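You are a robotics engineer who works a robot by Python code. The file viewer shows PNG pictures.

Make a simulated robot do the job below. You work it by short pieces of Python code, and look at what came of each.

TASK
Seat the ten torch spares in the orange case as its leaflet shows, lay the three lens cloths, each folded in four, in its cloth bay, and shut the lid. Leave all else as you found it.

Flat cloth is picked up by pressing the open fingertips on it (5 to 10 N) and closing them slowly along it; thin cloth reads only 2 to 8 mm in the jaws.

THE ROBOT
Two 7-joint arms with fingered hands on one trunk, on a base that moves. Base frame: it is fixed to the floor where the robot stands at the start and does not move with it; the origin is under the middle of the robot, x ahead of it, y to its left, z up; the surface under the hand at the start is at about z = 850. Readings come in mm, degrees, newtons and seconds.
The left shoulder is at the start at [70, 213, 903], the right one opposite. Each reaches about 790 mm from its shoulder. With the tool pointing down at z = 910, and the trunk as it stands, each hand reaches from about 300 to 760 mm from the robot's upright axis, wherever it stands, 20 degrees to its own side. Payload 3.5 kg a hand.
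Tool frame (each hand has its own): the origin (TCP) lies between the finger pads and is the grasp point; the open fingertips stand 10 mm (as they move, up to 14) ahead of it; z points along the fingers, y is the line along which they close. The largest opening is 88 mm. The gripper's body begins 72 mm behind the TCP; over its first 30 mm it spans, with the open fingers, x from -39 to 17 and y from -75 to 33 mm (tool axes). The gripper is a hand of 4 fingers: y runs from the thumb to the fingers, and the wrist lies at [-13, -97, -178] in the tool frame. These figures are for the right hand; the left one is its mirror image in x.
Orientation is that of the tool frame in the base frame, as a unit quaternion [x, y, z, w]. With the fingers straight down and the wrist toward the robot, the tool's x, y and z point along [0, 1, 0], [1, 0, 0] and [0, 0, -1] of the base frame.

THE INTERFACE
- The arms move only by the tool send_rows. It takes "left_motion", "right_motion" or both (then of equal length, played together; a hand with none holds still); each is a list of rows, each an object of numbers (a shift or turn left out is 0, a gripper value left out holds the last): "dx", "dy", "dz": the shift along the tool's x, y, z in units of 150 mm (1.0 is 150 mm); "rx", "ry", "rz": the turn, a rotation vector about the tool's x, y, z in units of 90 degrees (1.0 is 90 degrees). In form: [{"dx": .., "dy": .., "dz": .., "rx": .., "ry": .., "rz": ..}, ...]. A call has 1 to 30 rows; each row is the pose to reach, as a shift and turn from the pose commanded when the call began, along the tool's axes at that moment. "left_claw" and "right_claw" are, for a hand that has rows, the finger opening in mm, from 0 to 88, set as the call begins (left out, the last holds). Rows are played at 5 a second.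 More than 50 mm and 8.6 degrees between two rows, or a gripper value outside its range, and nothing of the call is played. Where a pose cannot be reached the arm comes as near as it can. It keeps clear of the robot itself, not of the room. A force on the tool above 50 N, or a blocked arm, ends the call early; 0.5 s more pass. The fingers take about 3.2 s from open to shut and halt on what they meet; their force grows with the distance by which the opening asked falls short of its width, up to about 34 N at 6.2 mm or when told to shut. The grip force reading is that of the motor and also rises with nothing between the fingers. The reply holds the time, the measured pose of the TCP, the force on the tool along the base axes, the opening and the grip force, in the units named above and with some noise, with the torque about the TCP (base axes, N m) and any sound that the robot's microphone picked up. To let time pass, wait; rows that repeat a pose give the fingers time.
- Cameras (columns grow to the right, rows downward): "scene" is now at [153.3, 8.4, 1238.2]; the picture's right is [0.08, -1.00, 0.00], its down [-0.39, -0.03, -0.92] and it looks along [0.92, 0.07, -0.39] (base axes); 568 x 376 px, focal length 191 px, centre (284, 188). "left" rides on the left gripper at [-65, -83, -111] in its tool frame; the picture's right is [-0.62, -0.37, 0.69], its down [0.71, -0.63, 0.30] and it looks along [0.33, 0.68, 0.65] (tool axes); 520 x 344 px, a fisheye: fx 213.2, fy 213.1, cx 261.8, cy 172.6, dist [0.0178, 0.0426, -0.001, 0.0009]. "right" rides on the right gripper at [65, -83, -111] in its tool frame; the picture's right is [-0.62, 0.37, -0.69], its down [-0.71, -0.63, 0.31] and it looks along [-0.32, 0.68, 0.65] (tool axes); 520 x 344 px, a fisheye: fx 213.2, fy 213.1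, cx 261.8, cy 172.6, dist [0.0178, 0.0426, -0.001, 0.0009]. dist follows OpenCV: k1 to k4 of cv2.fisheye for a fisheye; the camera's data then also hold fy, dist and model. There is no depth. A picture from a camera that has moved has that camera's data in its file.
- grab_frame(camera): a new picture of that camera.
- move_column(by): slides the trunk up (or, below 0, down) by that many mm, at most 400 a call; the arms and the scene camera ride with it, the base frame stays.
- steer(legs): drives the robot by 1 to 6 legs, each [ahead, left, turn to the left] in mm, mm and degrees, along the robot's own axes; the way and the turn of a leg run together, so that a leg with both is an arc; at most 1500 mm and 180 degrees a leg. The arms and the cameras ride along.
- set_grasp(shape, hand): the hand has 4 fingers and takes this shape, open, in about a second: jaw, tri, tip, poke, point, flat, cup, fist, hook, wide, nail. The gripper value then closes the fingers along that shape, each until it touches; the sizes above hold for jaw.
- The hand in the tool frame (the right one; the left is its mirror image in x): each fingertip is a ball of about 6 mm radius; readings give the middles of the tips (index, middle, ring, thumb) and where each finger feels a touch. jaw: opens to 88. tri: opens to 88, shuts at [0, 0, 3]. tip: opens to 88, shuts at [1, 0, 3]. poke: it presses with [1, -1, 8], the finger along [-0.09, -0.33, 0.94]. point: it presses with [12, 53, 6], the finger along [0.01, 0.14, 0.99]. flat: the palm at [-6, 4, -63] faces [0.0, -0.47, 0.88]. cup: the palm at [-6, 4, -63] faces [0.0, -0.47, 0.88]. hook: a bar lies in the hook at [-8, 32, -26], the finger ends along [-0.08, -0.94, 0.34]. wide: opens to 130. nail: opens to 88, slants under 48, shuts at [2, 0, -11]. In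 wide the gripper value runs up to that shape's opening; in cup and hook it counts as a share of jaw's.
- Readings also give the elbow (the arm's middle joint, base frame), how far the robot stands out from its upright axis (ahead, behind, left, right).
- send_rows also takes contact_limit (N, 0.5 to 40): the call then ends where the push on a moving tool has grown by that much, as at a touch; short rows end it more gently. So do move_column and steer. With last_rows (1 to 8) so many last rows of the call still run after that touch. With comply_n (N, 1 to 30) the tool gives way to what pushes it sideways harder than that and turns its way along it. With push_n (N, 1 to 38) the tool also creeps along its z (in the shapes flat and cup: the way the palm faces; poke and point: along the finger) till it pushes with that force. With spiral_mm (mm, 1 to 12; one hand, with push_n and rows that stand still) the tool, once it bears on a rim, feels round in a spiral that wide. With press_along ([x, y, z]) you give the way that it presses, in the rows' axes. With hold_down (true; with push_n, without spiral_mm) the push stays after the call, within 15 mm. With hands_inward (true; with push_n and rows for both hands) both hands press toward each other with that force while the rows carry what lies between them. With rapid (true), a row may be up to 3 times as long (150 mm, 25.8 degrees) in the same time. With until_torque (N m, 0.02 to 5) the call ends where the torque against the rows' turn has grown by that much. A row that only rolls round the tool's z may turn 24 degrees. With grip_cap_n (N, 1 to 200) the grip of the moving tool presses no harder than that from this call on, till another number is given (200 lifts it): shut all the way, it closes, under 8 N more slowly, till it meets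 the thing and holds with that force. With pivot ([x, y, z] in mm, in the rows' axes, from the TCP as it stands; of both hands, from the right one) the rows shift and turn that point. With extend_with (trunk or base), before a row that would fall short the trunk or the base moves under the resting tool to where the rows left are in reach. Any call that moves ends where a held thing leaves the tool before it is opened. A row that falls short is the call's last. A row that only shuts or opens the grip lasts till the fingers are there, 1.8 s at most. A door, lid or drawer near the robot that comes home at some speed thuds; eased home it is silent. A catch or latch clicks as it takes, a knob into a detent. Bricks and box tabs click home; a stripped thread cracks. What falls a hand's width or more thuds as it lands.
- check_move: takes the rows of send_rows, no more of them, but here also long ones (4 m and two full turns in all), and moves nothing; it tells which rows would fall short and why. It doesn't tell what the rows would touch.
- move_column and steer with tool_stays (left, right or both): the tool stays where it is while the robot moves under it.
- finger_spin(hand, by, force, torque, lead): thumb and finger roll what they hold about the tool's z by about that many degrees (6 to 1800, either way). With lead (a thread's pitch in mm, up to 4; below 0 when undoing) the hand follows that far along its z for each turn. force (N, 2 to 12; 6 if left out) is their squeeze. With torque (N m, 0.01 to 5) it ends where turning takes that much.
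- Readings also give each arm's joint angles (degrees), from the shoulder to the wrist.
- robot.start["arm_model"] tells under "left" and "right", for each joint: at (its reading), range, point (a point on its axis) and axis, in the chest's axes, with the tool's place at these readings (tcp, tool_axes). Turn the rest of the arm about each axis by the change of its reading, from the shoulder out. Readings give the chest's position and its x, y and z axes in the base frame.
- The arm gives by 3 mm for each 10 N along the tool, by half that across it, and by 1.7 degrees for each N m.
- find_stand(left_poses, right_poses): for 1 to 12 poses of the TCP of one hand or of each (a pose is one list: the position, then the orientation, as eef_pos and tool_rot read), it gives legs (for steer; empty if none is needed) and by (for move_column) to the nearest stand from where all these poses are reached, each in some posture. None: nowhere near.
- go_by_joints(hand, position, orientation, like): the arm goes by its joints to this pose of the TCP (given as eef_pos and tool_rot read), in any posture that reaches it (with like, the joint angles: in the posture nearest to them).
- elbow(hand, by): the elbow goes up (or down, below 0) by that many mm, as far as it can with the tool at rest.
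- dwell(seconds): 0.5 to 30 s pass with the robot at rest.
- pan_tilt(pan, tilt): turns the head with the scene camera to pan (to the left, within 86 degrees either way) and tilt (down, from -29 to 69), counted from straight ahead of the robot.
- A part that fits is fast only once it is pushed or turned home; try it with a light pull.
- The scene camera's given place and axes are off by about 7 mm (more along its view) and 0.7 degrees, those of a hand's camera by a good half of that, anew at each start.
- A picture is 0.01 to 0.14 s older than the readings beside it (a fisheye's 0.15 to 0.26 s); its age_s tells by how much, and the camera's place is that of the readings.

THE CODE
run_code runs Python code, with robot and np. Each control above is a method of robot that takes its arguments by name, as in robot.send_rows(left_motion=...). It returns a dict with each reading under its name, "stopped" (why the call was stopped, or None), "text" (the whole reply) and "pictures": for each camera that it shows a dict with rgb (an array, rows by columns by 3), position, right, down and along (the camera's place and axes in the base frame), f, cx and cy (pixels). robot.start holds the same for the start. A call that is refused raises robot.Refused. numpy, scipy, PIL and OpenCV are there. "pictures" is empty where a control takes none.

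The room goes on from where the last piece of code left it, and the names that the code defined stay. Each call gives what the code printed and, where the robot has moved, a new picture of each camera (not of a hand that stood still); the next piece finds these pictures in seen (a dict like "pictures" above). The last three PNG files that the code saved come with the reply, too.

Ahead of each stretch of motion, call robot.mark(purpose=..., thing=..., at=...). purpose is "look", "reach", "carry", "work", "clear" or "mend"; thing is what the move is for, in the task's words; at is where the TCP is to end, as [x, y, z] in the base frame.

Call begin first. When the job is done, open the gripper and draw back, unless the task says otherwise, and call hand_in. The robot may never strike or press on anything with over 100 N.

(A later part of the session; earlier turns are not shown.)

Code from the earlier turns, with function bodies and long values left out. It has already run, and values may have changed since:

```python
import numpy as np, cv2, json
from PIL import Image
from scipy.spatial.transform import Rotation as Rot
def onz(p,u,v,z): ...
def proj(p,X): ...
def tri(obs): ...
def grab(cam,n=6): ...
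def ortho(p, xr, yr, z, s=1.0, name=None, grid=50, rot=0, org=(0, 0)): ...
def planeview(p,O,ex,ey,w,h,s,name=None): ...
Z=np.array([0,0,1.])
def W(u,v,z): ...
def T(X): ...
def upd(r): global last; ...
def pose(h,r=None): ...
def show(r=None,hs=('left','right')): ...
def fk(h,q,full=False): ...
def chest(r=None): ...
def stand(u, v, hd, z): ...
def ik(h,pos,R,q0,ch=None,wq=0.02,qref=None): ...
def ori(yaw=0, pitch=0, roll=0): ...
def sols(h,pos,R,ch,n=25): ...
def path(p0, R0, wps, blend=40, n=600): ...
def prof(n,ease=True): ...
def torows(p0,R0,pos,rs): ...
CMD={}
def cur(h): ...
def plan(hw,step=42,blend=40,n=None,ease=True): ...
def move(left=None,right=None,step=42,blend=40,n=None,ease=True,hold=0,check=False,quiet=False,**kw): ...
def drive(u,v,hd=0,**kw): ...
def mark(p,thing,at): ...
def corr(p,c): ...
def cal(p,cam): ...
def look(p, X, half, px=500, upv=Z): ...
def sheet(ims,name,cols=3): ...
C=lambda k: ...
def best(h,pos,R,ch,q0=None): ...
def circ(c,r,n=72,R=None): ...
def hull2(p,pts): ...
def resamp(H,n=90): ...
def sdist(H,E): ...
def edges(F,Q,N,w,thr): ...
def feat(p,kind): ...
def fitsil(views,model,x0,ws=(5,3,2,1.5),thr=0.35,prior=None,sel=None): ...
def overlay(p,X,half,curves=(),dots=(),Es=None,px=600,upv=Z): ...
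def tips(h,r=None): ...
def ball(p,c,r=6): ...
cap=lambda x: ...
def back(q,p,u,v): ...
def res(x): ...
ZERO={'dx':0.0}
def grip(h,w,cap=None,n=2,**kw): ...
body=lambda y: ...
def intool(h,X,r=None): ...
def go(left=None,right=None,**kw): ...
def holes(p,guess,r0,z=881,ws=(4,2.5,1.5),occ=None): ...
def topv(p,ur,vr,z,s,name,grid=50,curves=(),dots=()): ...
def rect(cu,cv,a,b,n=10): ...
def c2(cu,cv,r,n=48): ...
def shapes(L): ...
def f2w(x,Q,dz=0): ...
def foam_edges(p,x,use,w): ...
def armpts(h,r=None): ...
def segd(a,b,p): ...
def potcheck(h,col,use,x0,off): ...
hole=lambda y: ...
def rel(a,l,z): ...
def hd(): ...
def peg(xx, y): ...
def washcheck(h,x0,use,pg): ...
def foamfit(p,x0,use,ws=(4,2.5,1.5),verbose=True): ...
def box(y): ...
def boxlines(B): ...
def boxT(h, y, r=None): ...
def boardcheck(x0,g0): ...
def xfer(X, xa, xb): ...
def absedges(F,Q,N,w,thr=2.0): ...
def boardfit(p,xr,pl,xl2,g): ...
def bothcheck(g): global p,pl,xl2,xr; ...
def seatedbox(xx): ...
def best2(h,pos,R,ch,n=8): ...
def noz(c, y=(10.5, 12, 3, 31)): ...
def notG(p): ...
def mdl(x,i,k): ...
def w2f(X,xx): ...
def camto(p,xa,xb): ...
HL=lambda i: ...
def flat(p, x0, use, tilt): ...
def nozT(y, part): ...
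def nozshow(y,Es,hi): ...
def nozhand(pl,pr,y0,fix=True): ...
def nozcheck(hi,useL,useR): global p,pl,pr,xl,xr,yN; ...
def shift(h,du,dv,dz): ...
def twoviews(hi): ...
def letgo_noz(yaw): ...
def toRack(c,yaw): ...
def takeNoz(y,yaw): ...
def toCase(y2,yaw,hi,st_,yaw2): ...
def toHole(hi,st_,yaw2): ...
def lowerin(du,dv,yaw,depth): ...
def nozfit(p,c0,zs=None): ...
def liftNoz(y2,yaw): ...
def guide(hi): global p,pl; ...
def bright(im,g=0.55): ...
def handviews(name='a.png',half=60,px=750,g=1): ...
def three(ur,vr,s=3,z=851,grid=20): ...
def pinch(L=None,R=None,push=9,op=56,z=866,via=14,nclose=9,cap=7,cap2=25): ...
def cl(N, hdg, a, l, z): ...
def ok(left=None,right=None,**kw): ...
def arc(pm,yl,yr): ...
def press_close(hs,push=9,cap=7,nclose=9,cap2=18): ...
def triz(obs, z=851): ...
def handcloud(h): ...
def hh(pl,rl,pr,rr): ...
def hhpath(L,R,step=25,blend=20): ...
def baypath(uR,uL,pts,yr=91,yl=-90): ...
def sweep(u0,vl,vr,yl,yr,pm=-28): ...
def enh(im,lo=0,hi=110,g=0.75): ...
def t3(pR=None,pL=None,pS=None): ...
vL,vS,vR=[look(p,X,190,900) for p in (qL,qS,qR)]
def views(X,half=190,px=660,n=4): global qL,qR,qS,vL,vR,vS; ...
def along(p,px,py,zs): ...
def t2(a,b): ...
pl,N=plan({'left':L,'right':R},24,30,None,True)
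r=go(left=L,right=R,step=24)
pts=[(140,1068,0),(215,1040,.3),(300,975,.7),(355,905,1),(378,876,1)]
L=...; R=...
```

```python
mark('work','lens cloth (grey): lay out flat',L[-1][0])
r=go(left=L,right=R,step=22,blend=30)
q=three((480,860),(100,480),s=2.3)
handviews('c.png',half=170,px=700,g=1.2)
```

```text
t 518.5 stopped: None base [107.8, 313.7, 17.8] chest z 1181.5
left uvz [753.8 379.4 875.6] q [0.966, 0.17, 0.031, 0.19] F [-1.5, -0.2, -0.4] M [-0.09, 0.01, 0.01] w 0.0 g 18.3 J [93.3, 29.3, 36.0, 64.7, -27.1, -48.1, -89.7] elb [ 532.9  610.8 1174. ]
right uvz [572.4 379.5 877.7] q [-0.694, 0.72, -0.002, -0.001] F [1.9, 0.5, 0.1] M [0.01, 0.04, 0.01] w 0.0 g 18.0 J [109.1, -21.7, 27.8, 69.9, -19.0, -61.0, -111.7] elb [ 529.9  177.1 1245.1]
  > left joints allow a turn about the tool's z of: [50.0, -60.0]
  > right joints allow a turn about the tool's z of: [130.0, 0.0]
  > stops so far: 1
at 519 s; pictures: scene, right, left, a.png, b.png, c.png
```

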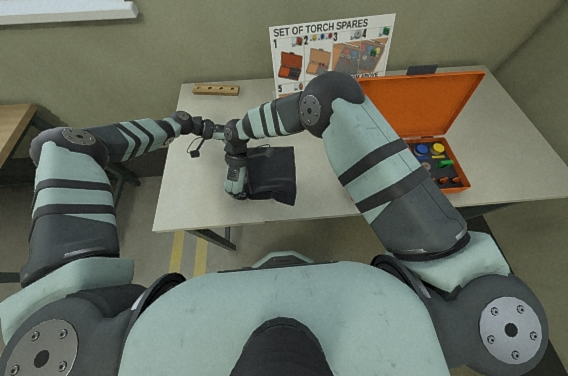

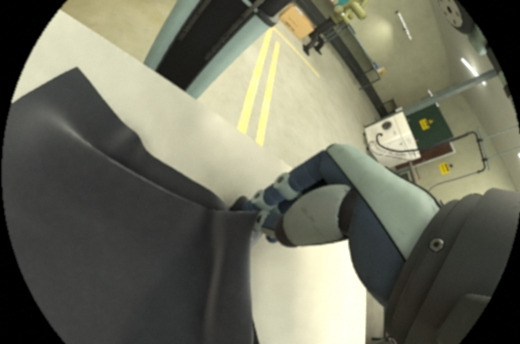

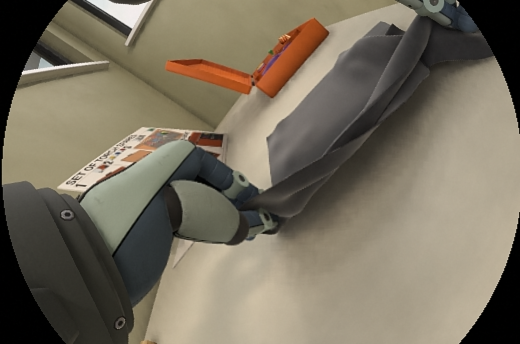

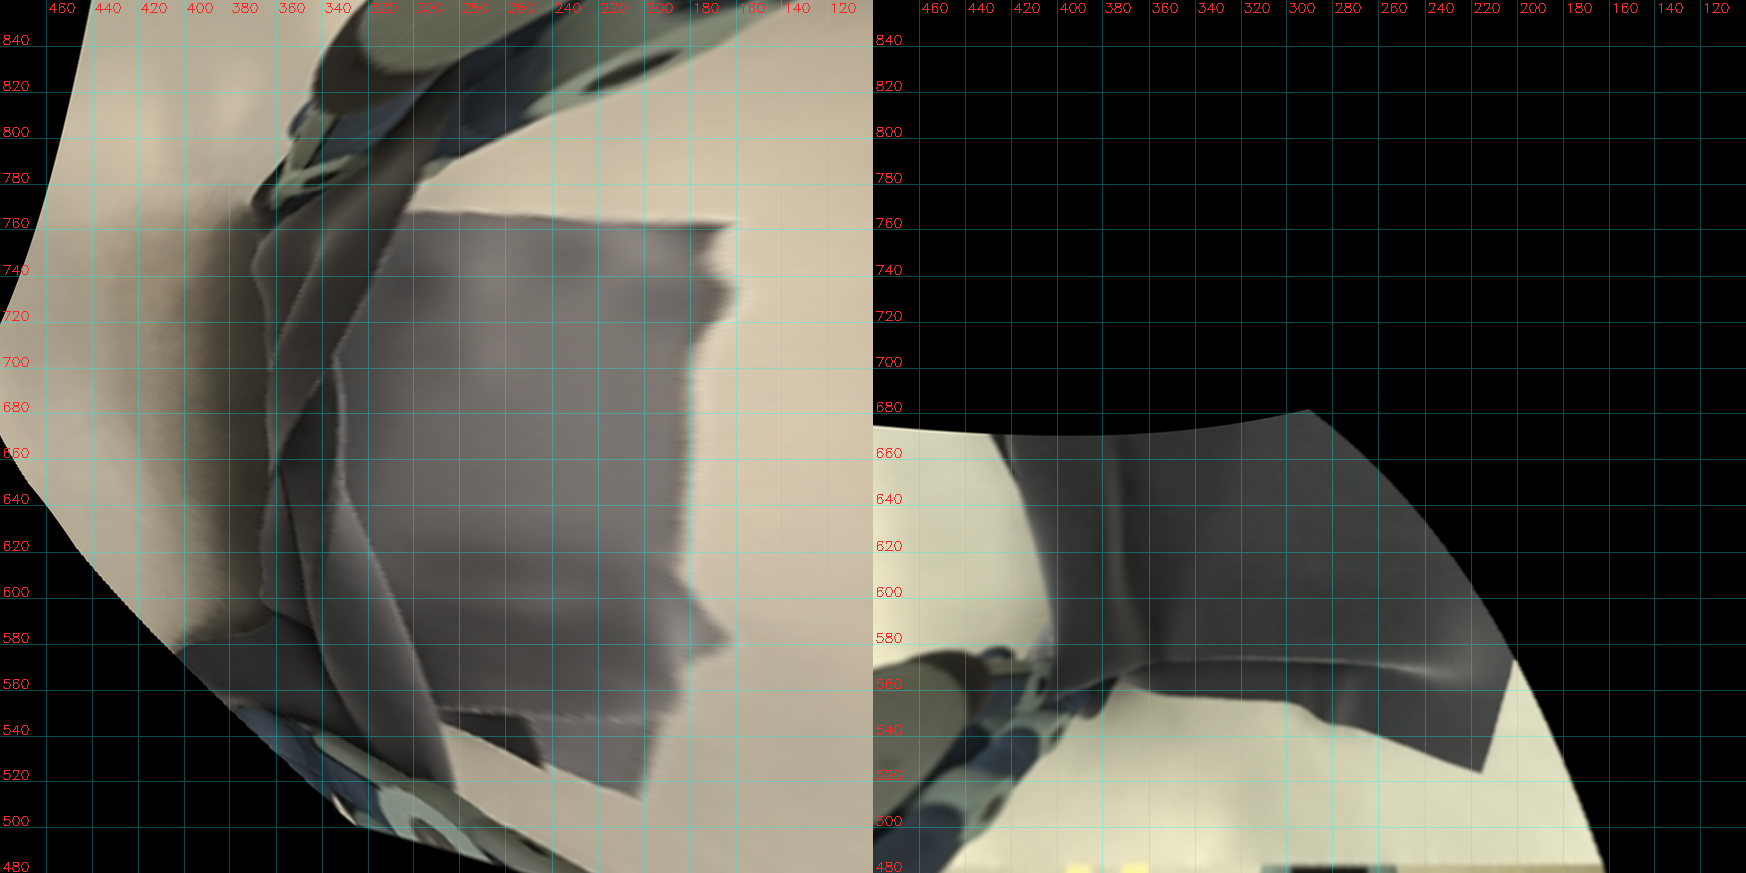

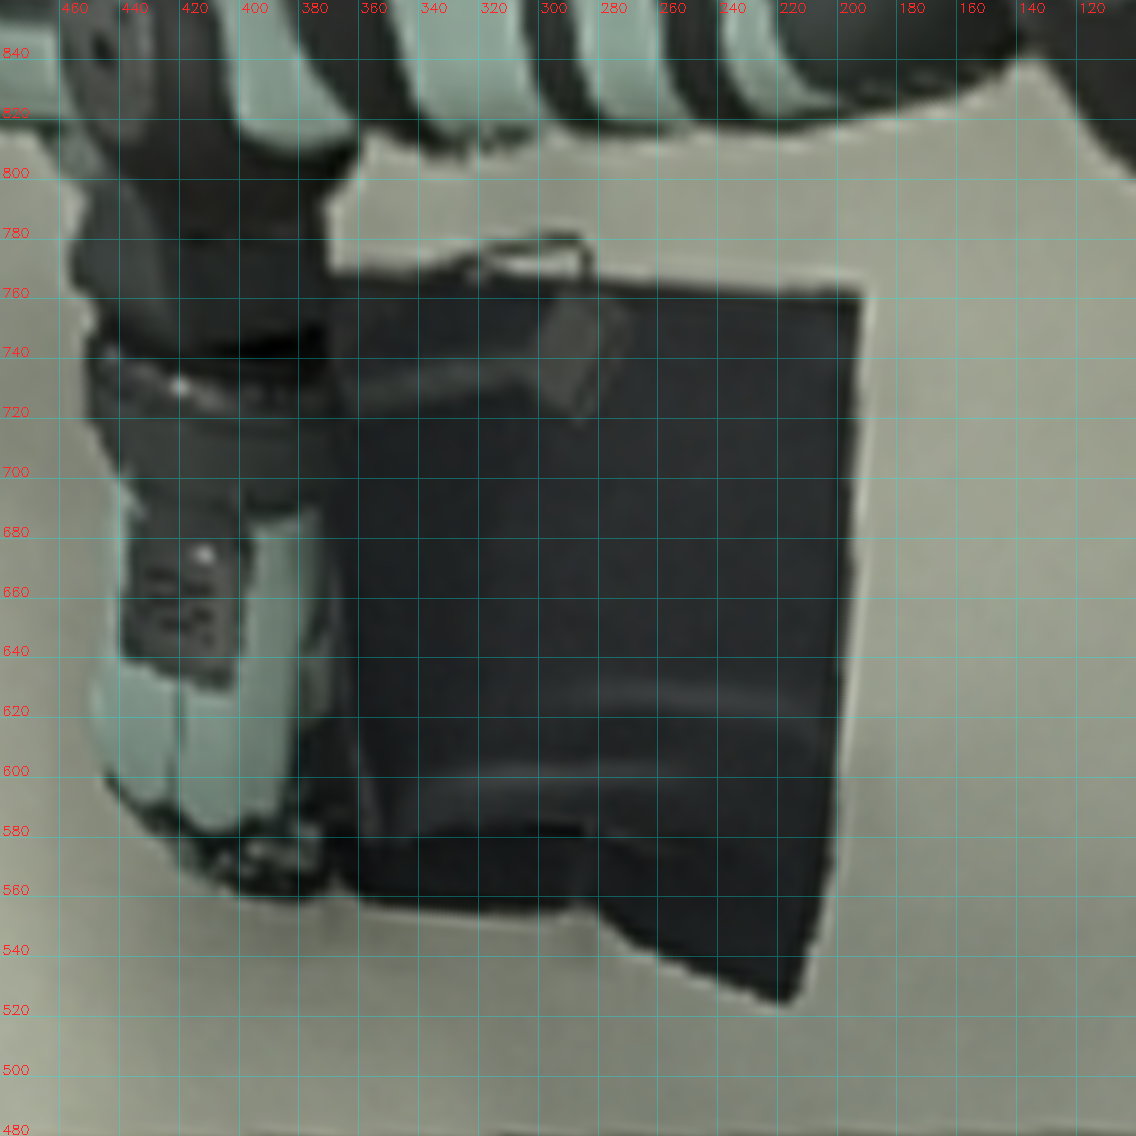

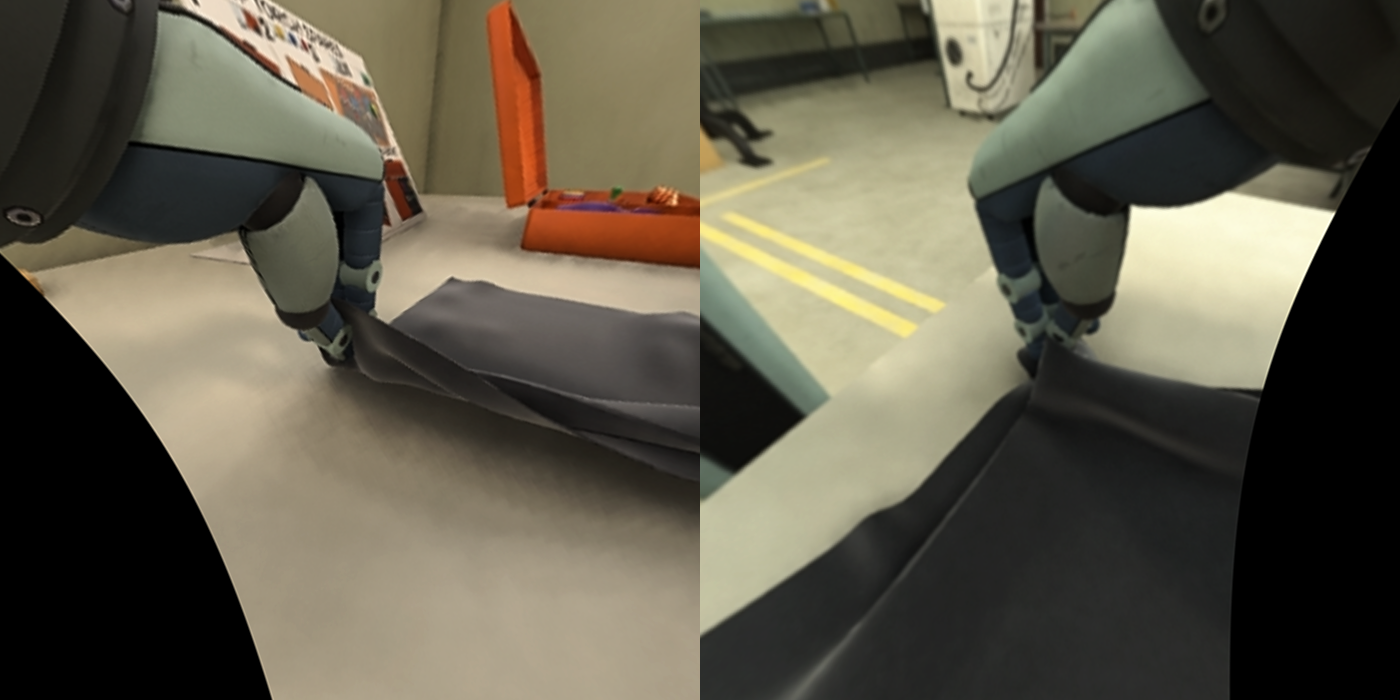

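```python
mark('clear','lens cloth (grey)',W(570,385,930))
L=[(W(756,384,870),ori(-88,22))]; R=[(W(571,381,868),ori(158,0))]
r=go(left=L,right=R,n=2,ease=False,quiet=True)
L=[(W(757,394,872),ori(-88,22))]; R=[(W(561,383,867),ori(155,0))]
r=go(left=L,right=R,n=7,ease=False,left_claw=40,right_claw=56,quiet=True)
L=[(W(760,412,885),ori(-88,15)),(W(755,410,935),ori(-88,0))]; R=[(W(560,383,890),ori(150,0)),(W(560,345,945),ori(105,0))]
r=go(left=L,right=R,step=26,blend=15,left_claw=56)
q=three((480,820),(140,480),s=2.6)
handviews('c.png',half=190,px=700,g=1.3)
```

```text
t 525.0 stopped: None base [107.8, 313.7, 17.8] chest z 1181.5
left uvz [754.9 409.8 936.4] q [0.985, 0.172, 0.001, -0.001] F [0.3, -0.3, -0.2] M [0.03, 0.05, -0.03] w 55.2 g 0.0 J [117.1, 20.5, 20.1, 76.5, -13.6, -45.1, -86.6] elb [ 528.8  575.7 1285.1]
right uvz [559.3 345.2 944.6] q [-0.281, 0.96, 0.001, 0.0] F [0.5, 0.2, -0.2] M [-0.03, 0.06, 0.04] w 56.4 g 0.1 J [127.5, 0.3, 37.4, 110.1, -8.0, -17.7, -79.0] elb [ 516.    71.2 1343.1]
  > left joints allow a turn about the tool's z of: [160.0, -180.0]
  > right joints allow a turn about the tool's z of: [70.0, -70.0]
  > stops so far: 1
at 525 s; pictures: scene, right, left, a.png, b.png, c.png
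```

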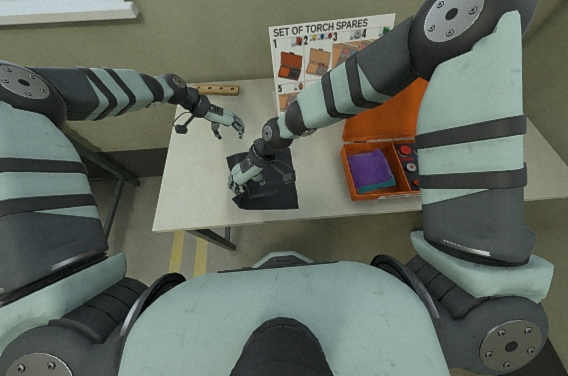

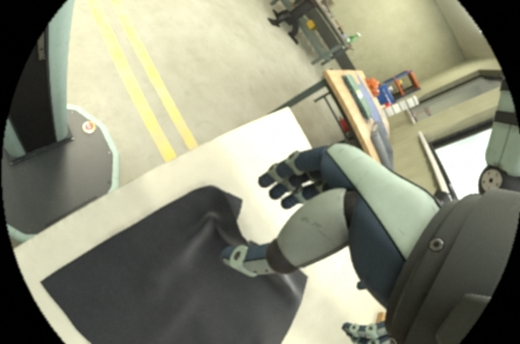

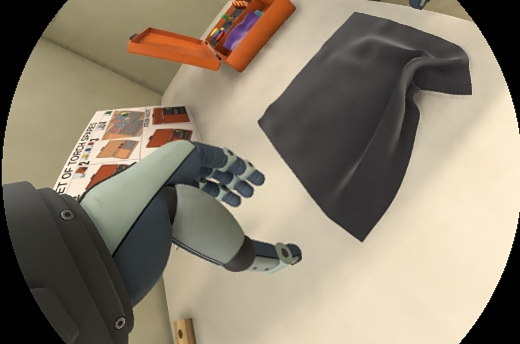

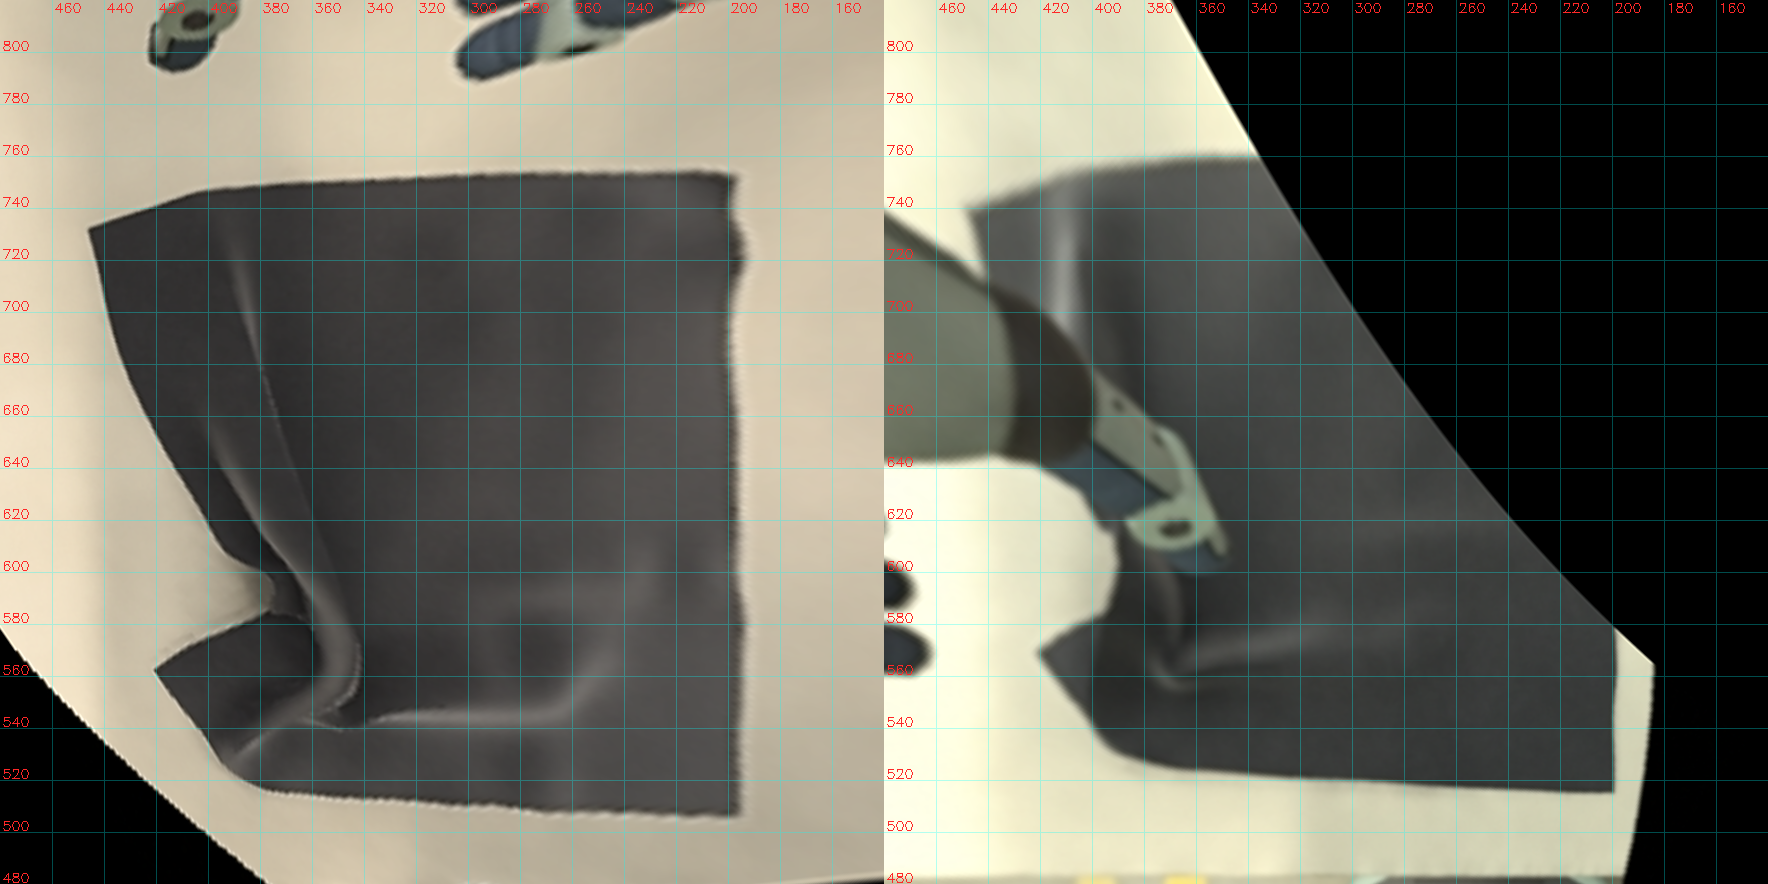

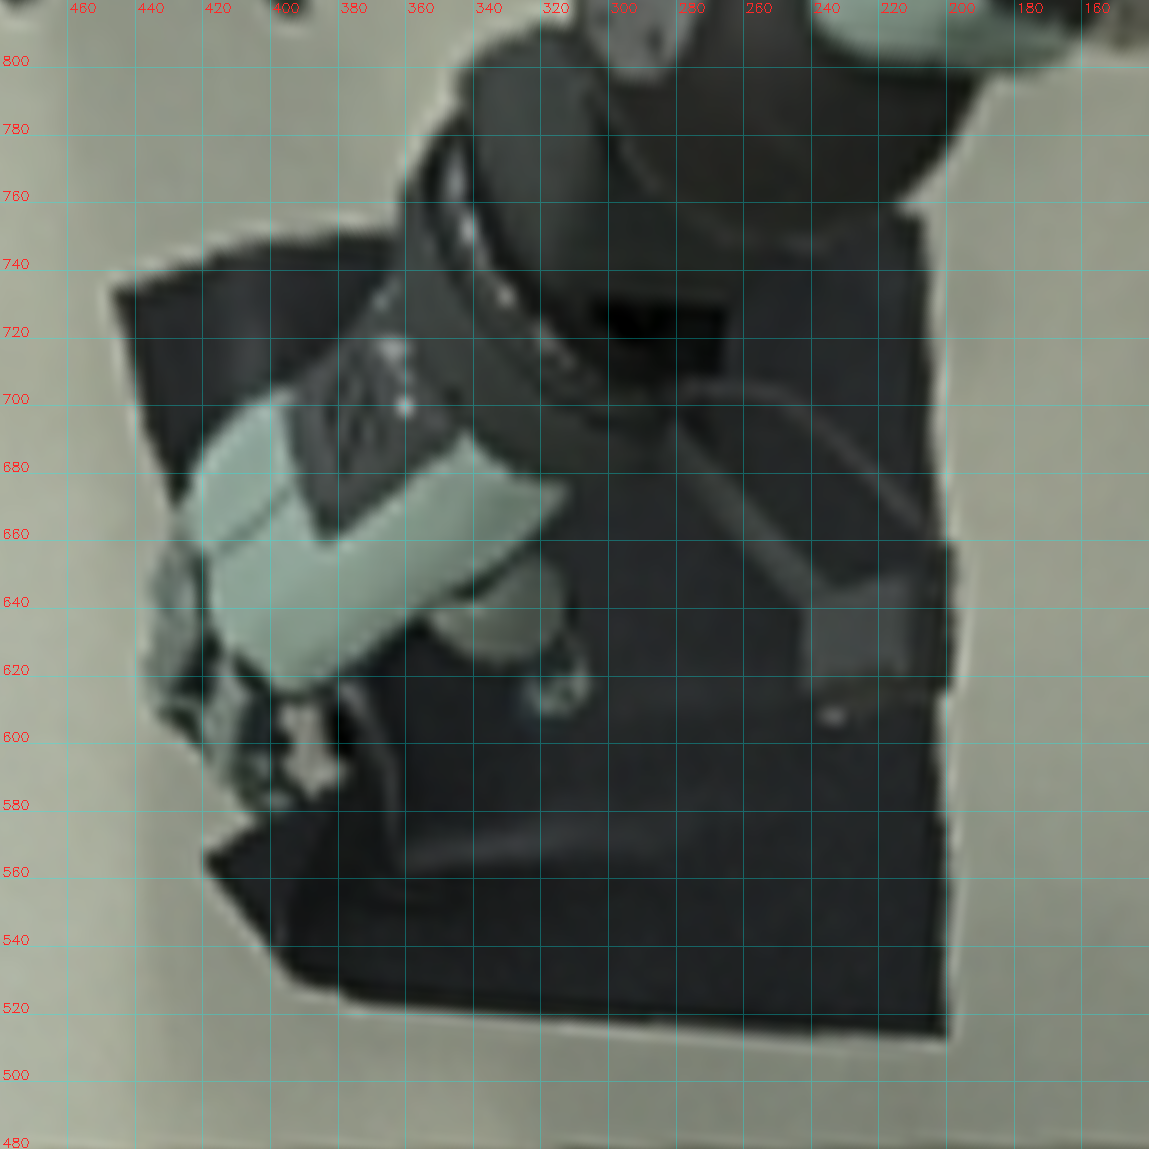

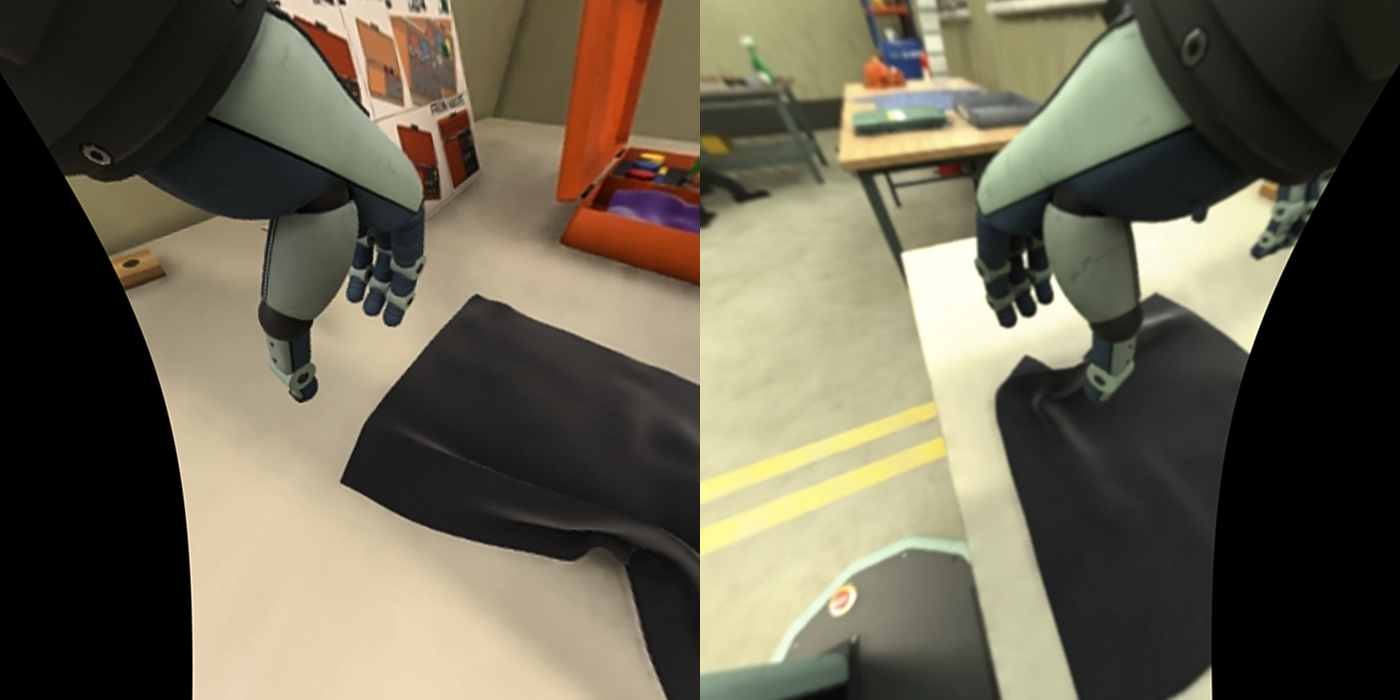

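```python
Rl=ori(0,12); off=Rl.apply([0,-34,2])
tgt=W(557,403,857)-off
L=[(W(660,425,925),ori(-35,6)),(tgt+28*Z,Rl),(tgt+6*Z,Rl)]
R=[(W(590,260,935),ori(55,0)),(W(634,215,920),ori(8,0)),(W(634,218,905),ori(5,0))]
print(T(tgt),hhpath(L,R,30,20)); print(ok(L,R,step=30,blend=20))
mark('reach','lens cloth (grey): puckered corner',tgt)
r=go(left=L,right=R,step=30,blend=20,left_claw=56,right_claw=56)
qL=cal(grab('left',4),'left')
print([T(t) for t in tips('left')])
Image.fromarray(enh(overlay(qL,W(570,395,855),80,dots=[W(*T(t)[:2],852) for t in tips('left')],px=900),0,170)).save('a.png')
```

```text
[589.8 403.  866. ] [113.4, 105.2, 100.0, 98.1, 98.6, 90.7, 85.6, 84.3, 86.8, 92.7, 96.4, 95.6, 95.1, 97.3, 89.7, 75.3, 62.4, 53.3, 49.0, 51.2, 50.0]
['every row is in reach']
t 530.7 stopped: None base [107.7, 313.7, 17.8] chest z 1180.4
left uvz [590.2 403.6 871.8] q [0.589, 0.802, 0.083, 0.061] F [0.5, -0.2, -0.7] M [0.03, -0.02, 0.02] w 55.2 g 0.0 J [113.5, -17.0, 26.0, 140.3, 71.8, 57.9, 71.7] elb [ 532.7  383.1 1268.1]
right uvz [634.8 217.7 905.9] q [0.553, 0.833, 0.0, -0.001] F [0.4, 0.0, 0.1] M [-0.01, 0.04, 0.01] w 56.4 g 0.0 J [131.5, -7.5, 34.4, 125.7, 34.6, 26.4, 23.2] elb [ 501.5  110.9 1355.1]
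  > left joints allow a turn about the tool's z of: [0.0, -60.0]
  > right joints allow a turn about the tool's z of: [30.0, -190.0]
  > stops so far: 1
[array([624.3, 397.8, 876.3]), array([624.1, 411.9, 875.6]), array([623.2, 426.3, 878.7]), array([558. , 403.1, 861.1])]
at 531 s; pictures: scene, right, left, a.png
```

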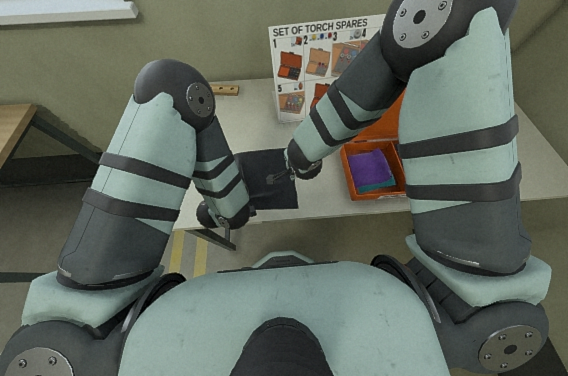

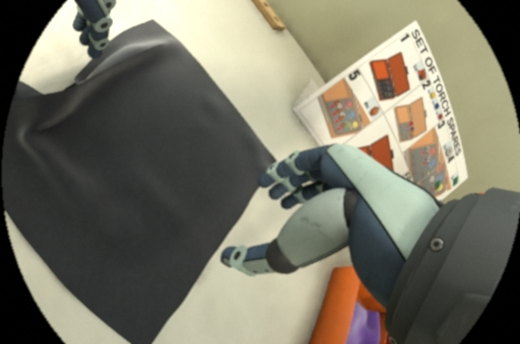

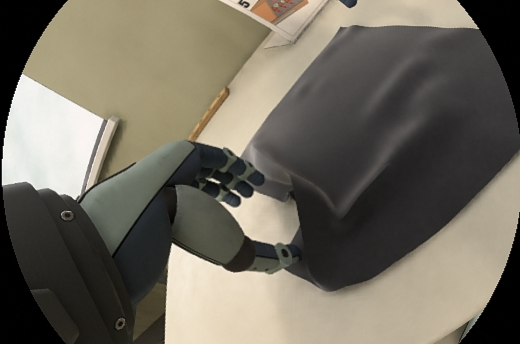

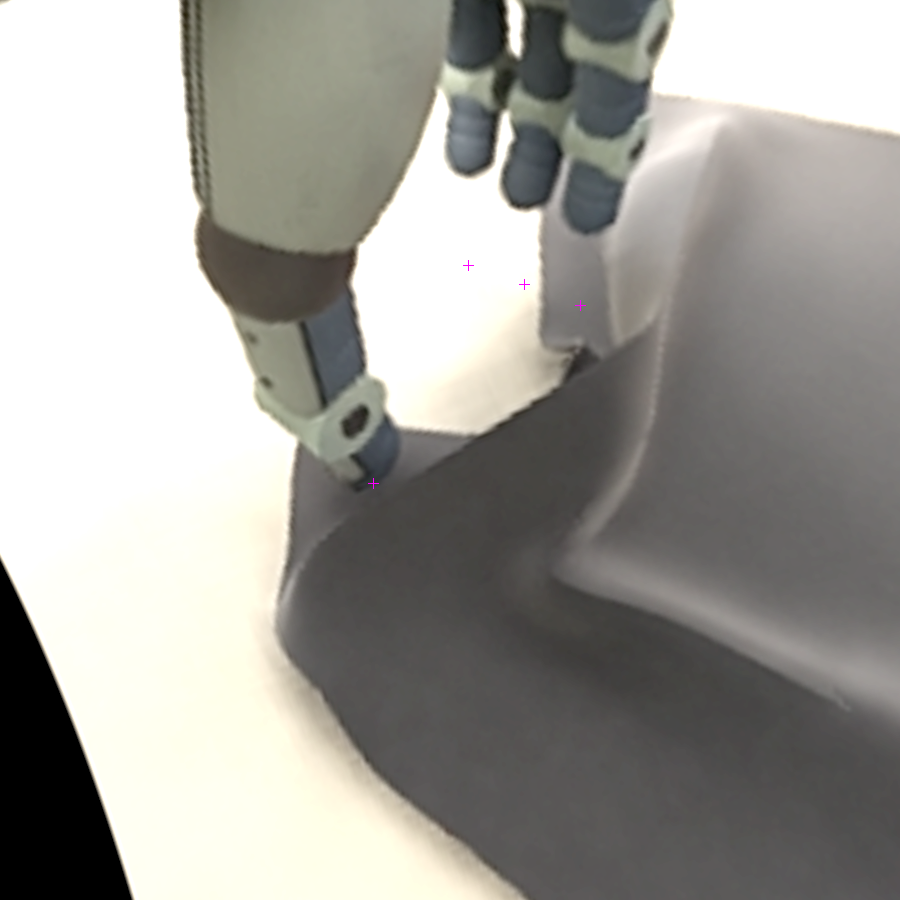

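```python
r=drive(150,300,0,tool_stays='both'); show(r,('left','right'))
p0,R0=pose('left')
th=tips('left')[3]; print(T(th))
Rl=ori(0,12); start=W(558,404,857)-Rl.apply([0,-34,2])
end=W(516,436,857)-Rl.apply([0,-34,2])
print(ok([(start,Rl),(end,Rl)],None,step=8))
mark('work','lens cloth (grey): smooth the corner',end)
r=go(left=[(start+1*Z,Rl)],n=2,ease=False,quiet=True)
r=upd(robot.send_rows(left_motion=[dict(ZERO)]*3,push_n=4)); CMD.clear(); show(r,('left',))
p1,R1=pose('left'); d=W(-42,32,0)
rows=torows(p1,R1,np.array([p1+d*k for k in np.linspace(0,1,8)[1:]]),Rot.concatenate([R1]*7))
r=upd(robot.send_rows(left_motion=rows,push_n=4)); CMD.clear(); show(r,('left',))
q=three((480,820),(140,480),s=2.6)
```

```text
stand [152.3 300.2] 0.3 stopped None
t 532.9 stopped: None base [53.8, 332.3, 18.0] chest z 1180.3
left uvz [589.4 404.3 871.2] q [0.586, 0.804, 0.083, 0.062] F [0.6, -0.3, -0.4] M [0.05, 0.02, 0.02] w 55.2 g 0.0 J [117.4, -8.2, 30.9, 129.4, 55.2, 50.5, 42.9] elb [ 488.5  458.3 1292.1]
right uvz [635.  217.9 905.8] q [0.553, 0.833, 0.0, -0.001] F [0.5, 0.0, 0.0] M [-0.01, 0.06, 0.02] w 56.4 g 0.1 J [129.7, 0.0, 27.5, 118.9, 26.7, 23.6, 8.7] elb [ 464.2  103.  1349. ]
  > stops so far: 1
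[557.3 403.6 860.4]
['every row is in reach']
t 534.9 stopped: None base [53.8, 332.3, 18.0] chest z 1180.4
left uvz [591.  403.8 866.5] q [0.586, 0.804, 0.081, 0.06] F [0.1, -0.3, 4.9] M [-0.06, 0.2, -0.02] w 55.0 g 0.0 J [116.7, -7.9, 30.5, 128.5, 54.1, 50.5, 41.5] elb [ 490.   460.  1288.9]
  > left joints allow a turn about the tool's z of: [0.0, -60.0]
  > stops so far: 1
t 536.8 stopped: None base [53.8, 332.3, 18.0] chest z 1180.3
left uvz [549.9 434.6 866.6] q [0.585, 0.805, 0.081, 0.06] F [2.5, -0.3, 8.8] M [-0.12, 0.3, 0.03] w 56.9 g 0.0 J [113.6, -13.3, 27.0, 138.0, 67.8, 57.5, 63.9] elb [ 490.3  434.6 1271. ]
  > left joints allow a turn about the tool's z of: [0.0, -200.0]
  > stops so far: 1
at 537 s; pictures: scene, left, a.png, b.png
```

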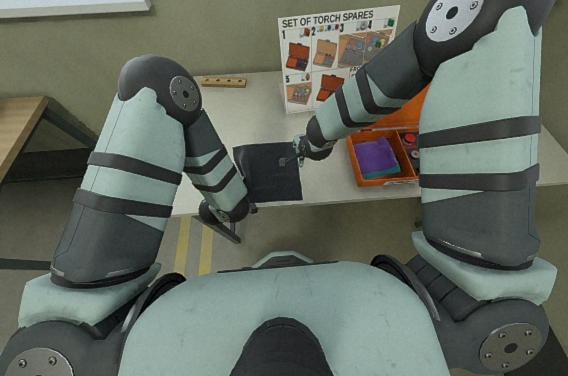

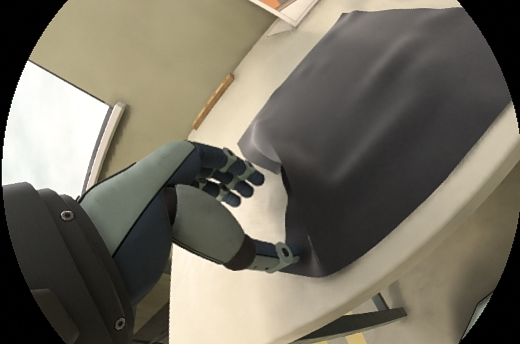

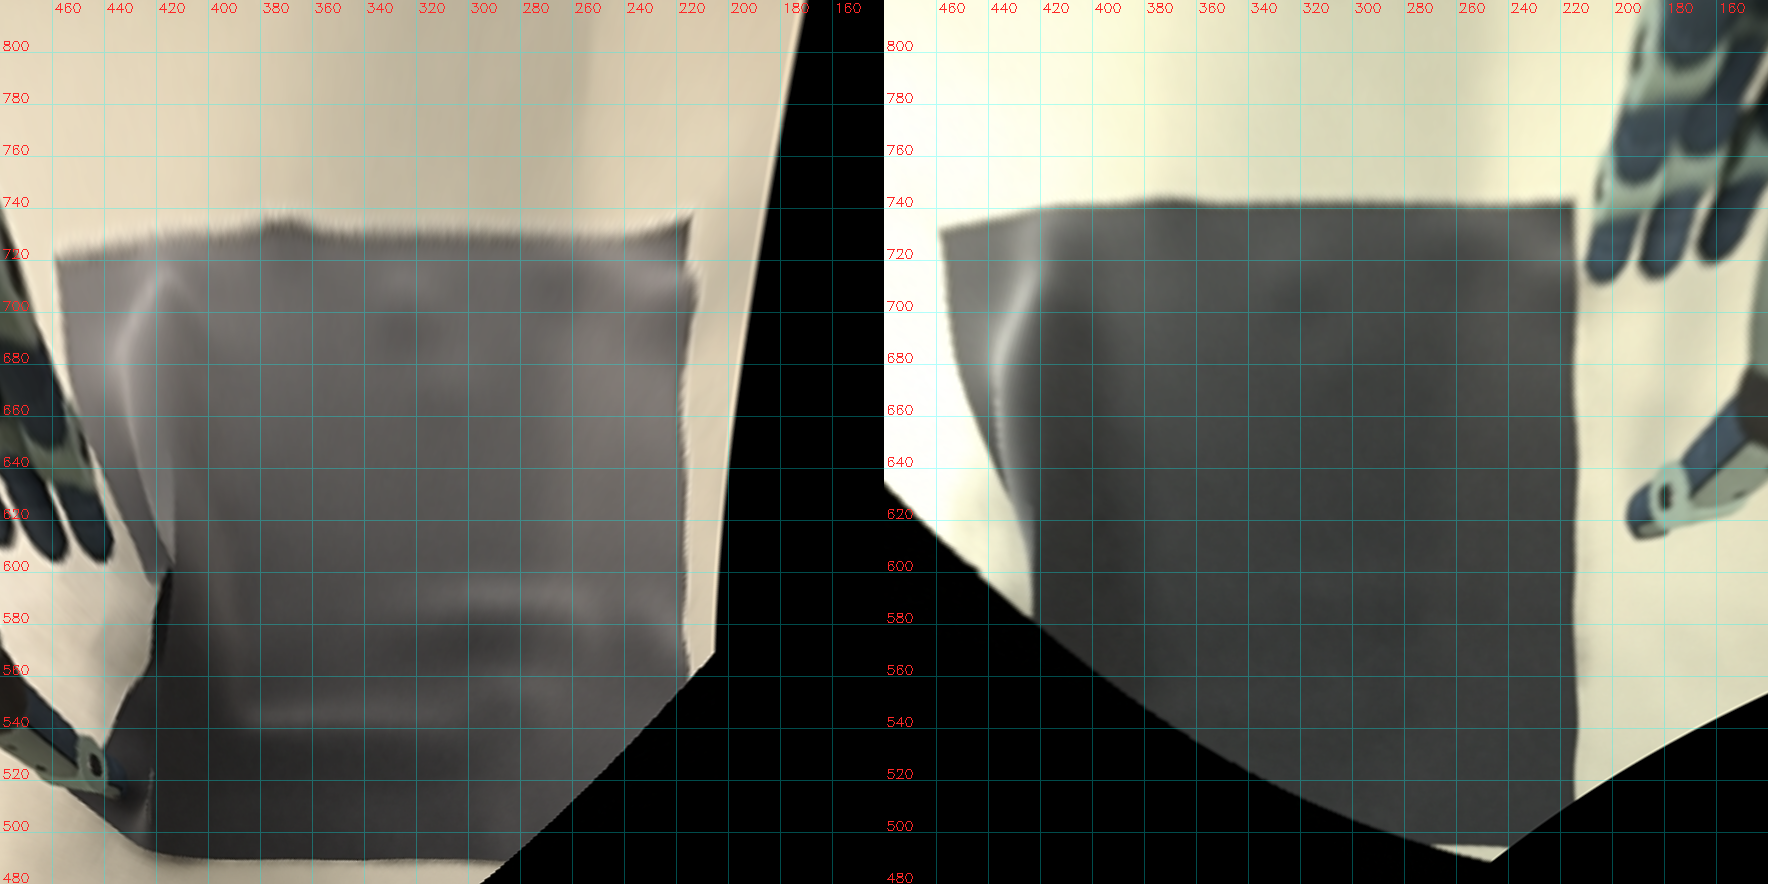

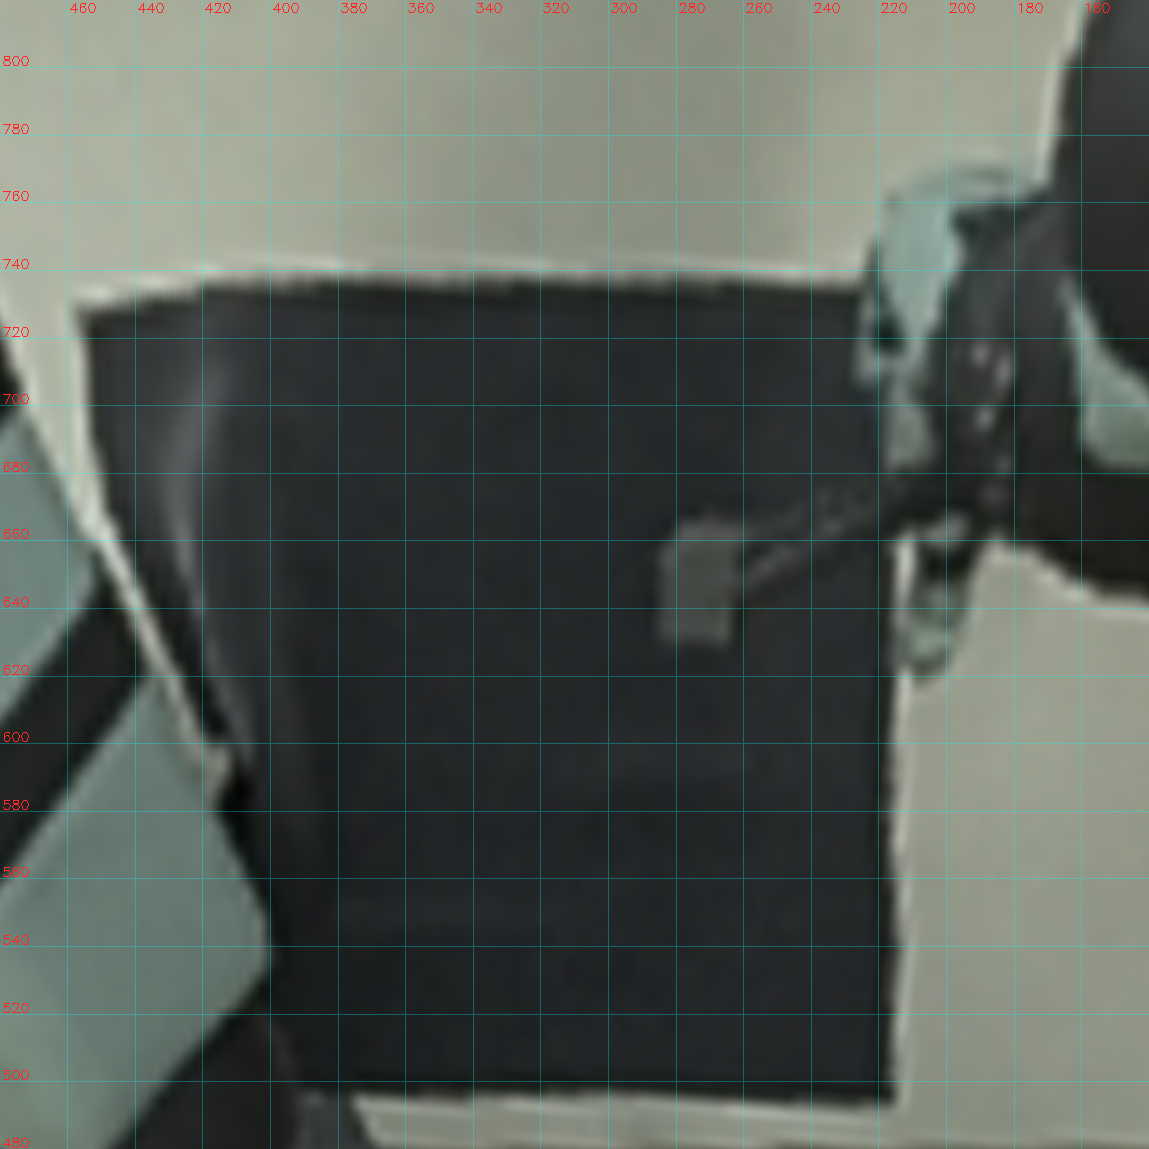

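```python
L=[(W(552,436,895),ori(0,10)),(W(640,420,925),ori(-40,0)),(W(706,345,905),ori(-88,0)),(W(707,340,867),ori(-90,0))]
R=[(W(610,218,920),ori(20,0)),(W(545,250,925),ori(65,0)),(W(522,335,905),ori(89,0)),(W(522,340,869),ori(90,0))]
print(hhpath(L,R,30,20)); print(ok(L,R,step=30,blend=20))
ch=stand(150,300,0,1181)
for h,pos,Rr in (('right',W(635,240,862),ori(180)),('right',W(635,240,862),ori(170)),('left',W(635,310,860),ori(0)),('right',W(540,215,878),ori(90,22)),('left',W(727,215,876),ori(-90,-22))):
    print(h,np.round(T(pos)),best2(h,pos,Rr,ch))
```

```text
[87.7, 83.1, 86.5, 93.3, 102.2, 113.0, 111.6, 105.8, 103.7, 101.6, 96.6, 90.4, 88.2, 86.3, 88.5, 84.1, 74.6, 72.0, 75.8, 75.3, 75.0]
['every row is in reach']
right [635. 240. 862.] ([96.0, -11.0, 9.0, 44.0, -31.0, -88.0, -135.0], 0.0, [507.7, 147.2, 1185.2])
right [635. 240. 862.] ([94.0, -7.0, 10.0, 41.0, -44.0, -86.0, -115.0], 0.0, [510.8, 129.1, 1172.2])
left [635. 310. 860.] ([110.0, -4.0, 46.0, 103.0, 51.0, 25.0, 14.0], 0.0, [499.3, 472.6, 1264.7])
right [540. 215. 878.] ([107.0, 43.0, 28.0, 111.0, -14.0, -24.0, -111.0], 0.0, [439.8, -105.4, 1222.6])
left [727. 215. 876.] ([94.0, -23.0, 18.0, 29.0, 3.0, -58.0, -70.0], 14.1, [486.9, 388.6, 1173.8])
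at 537 s; pictures: scene
```

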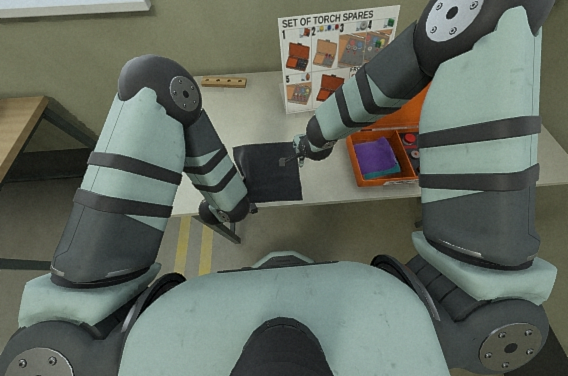

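```python
mark('reach','lens cloth (grey): ends of its midline',R[-1][0])
r=go(left=L,right=R,step=30,blend=20,left_claw=56,right_claw=56)
q=three((460,800),(160,500),s=2.6)
print([T(t) for t in tips('left')],[T(t) for t in tips('right')])
```

```text
t 541.5 stopped: None base [53.8, 332.3, 18.0] chest z 1180.5
left uvz [706.5 341.  863.7] q [0.988, 0.154, 0.005, -0.002] F [0.2, 0.1, -0.4] M [-0.05, 0.03, -0.03] w 56.2 g 0.1 J [103.8, 9.5, 29.1, 68.9, -8.1, -37.0, -87.0] elb [ 510.4  550.  1226.1]
right uvz [521.6 340.7 869.4] q [-0.156, 0.988, -0.002, -0.002] F [0.8, 0.0, 0.0] M [0.01, 0.09, 0.05] w 56.4 g 0.2 J [119.0, 0.9, 28.1, 113.4, -11.1, -0.6, -77.4] elb [ 491.1   98.2 1300.9]
  > left joints allow a turn about the tool's z of: [40.0, -120.0]
  > right joints allow a turn about the tool's z of: [70.0, -80.0]
  > stops so far: 1
[array([701. , 306.7, 861. ]), array([715.1, 307.1, 860.5]), array([729.4, 307.4, 863.9]), array([706.2, 376.4, 860.5])] [array([515.9, 374.5, 865.1]), array([531.3, 374.3, 865.1]), array([544.8, 375. , 867.6]), array([521.9, 305.7, 867.1])]
at 541 s; pictures: scene, right, left, a.png, b.png
```

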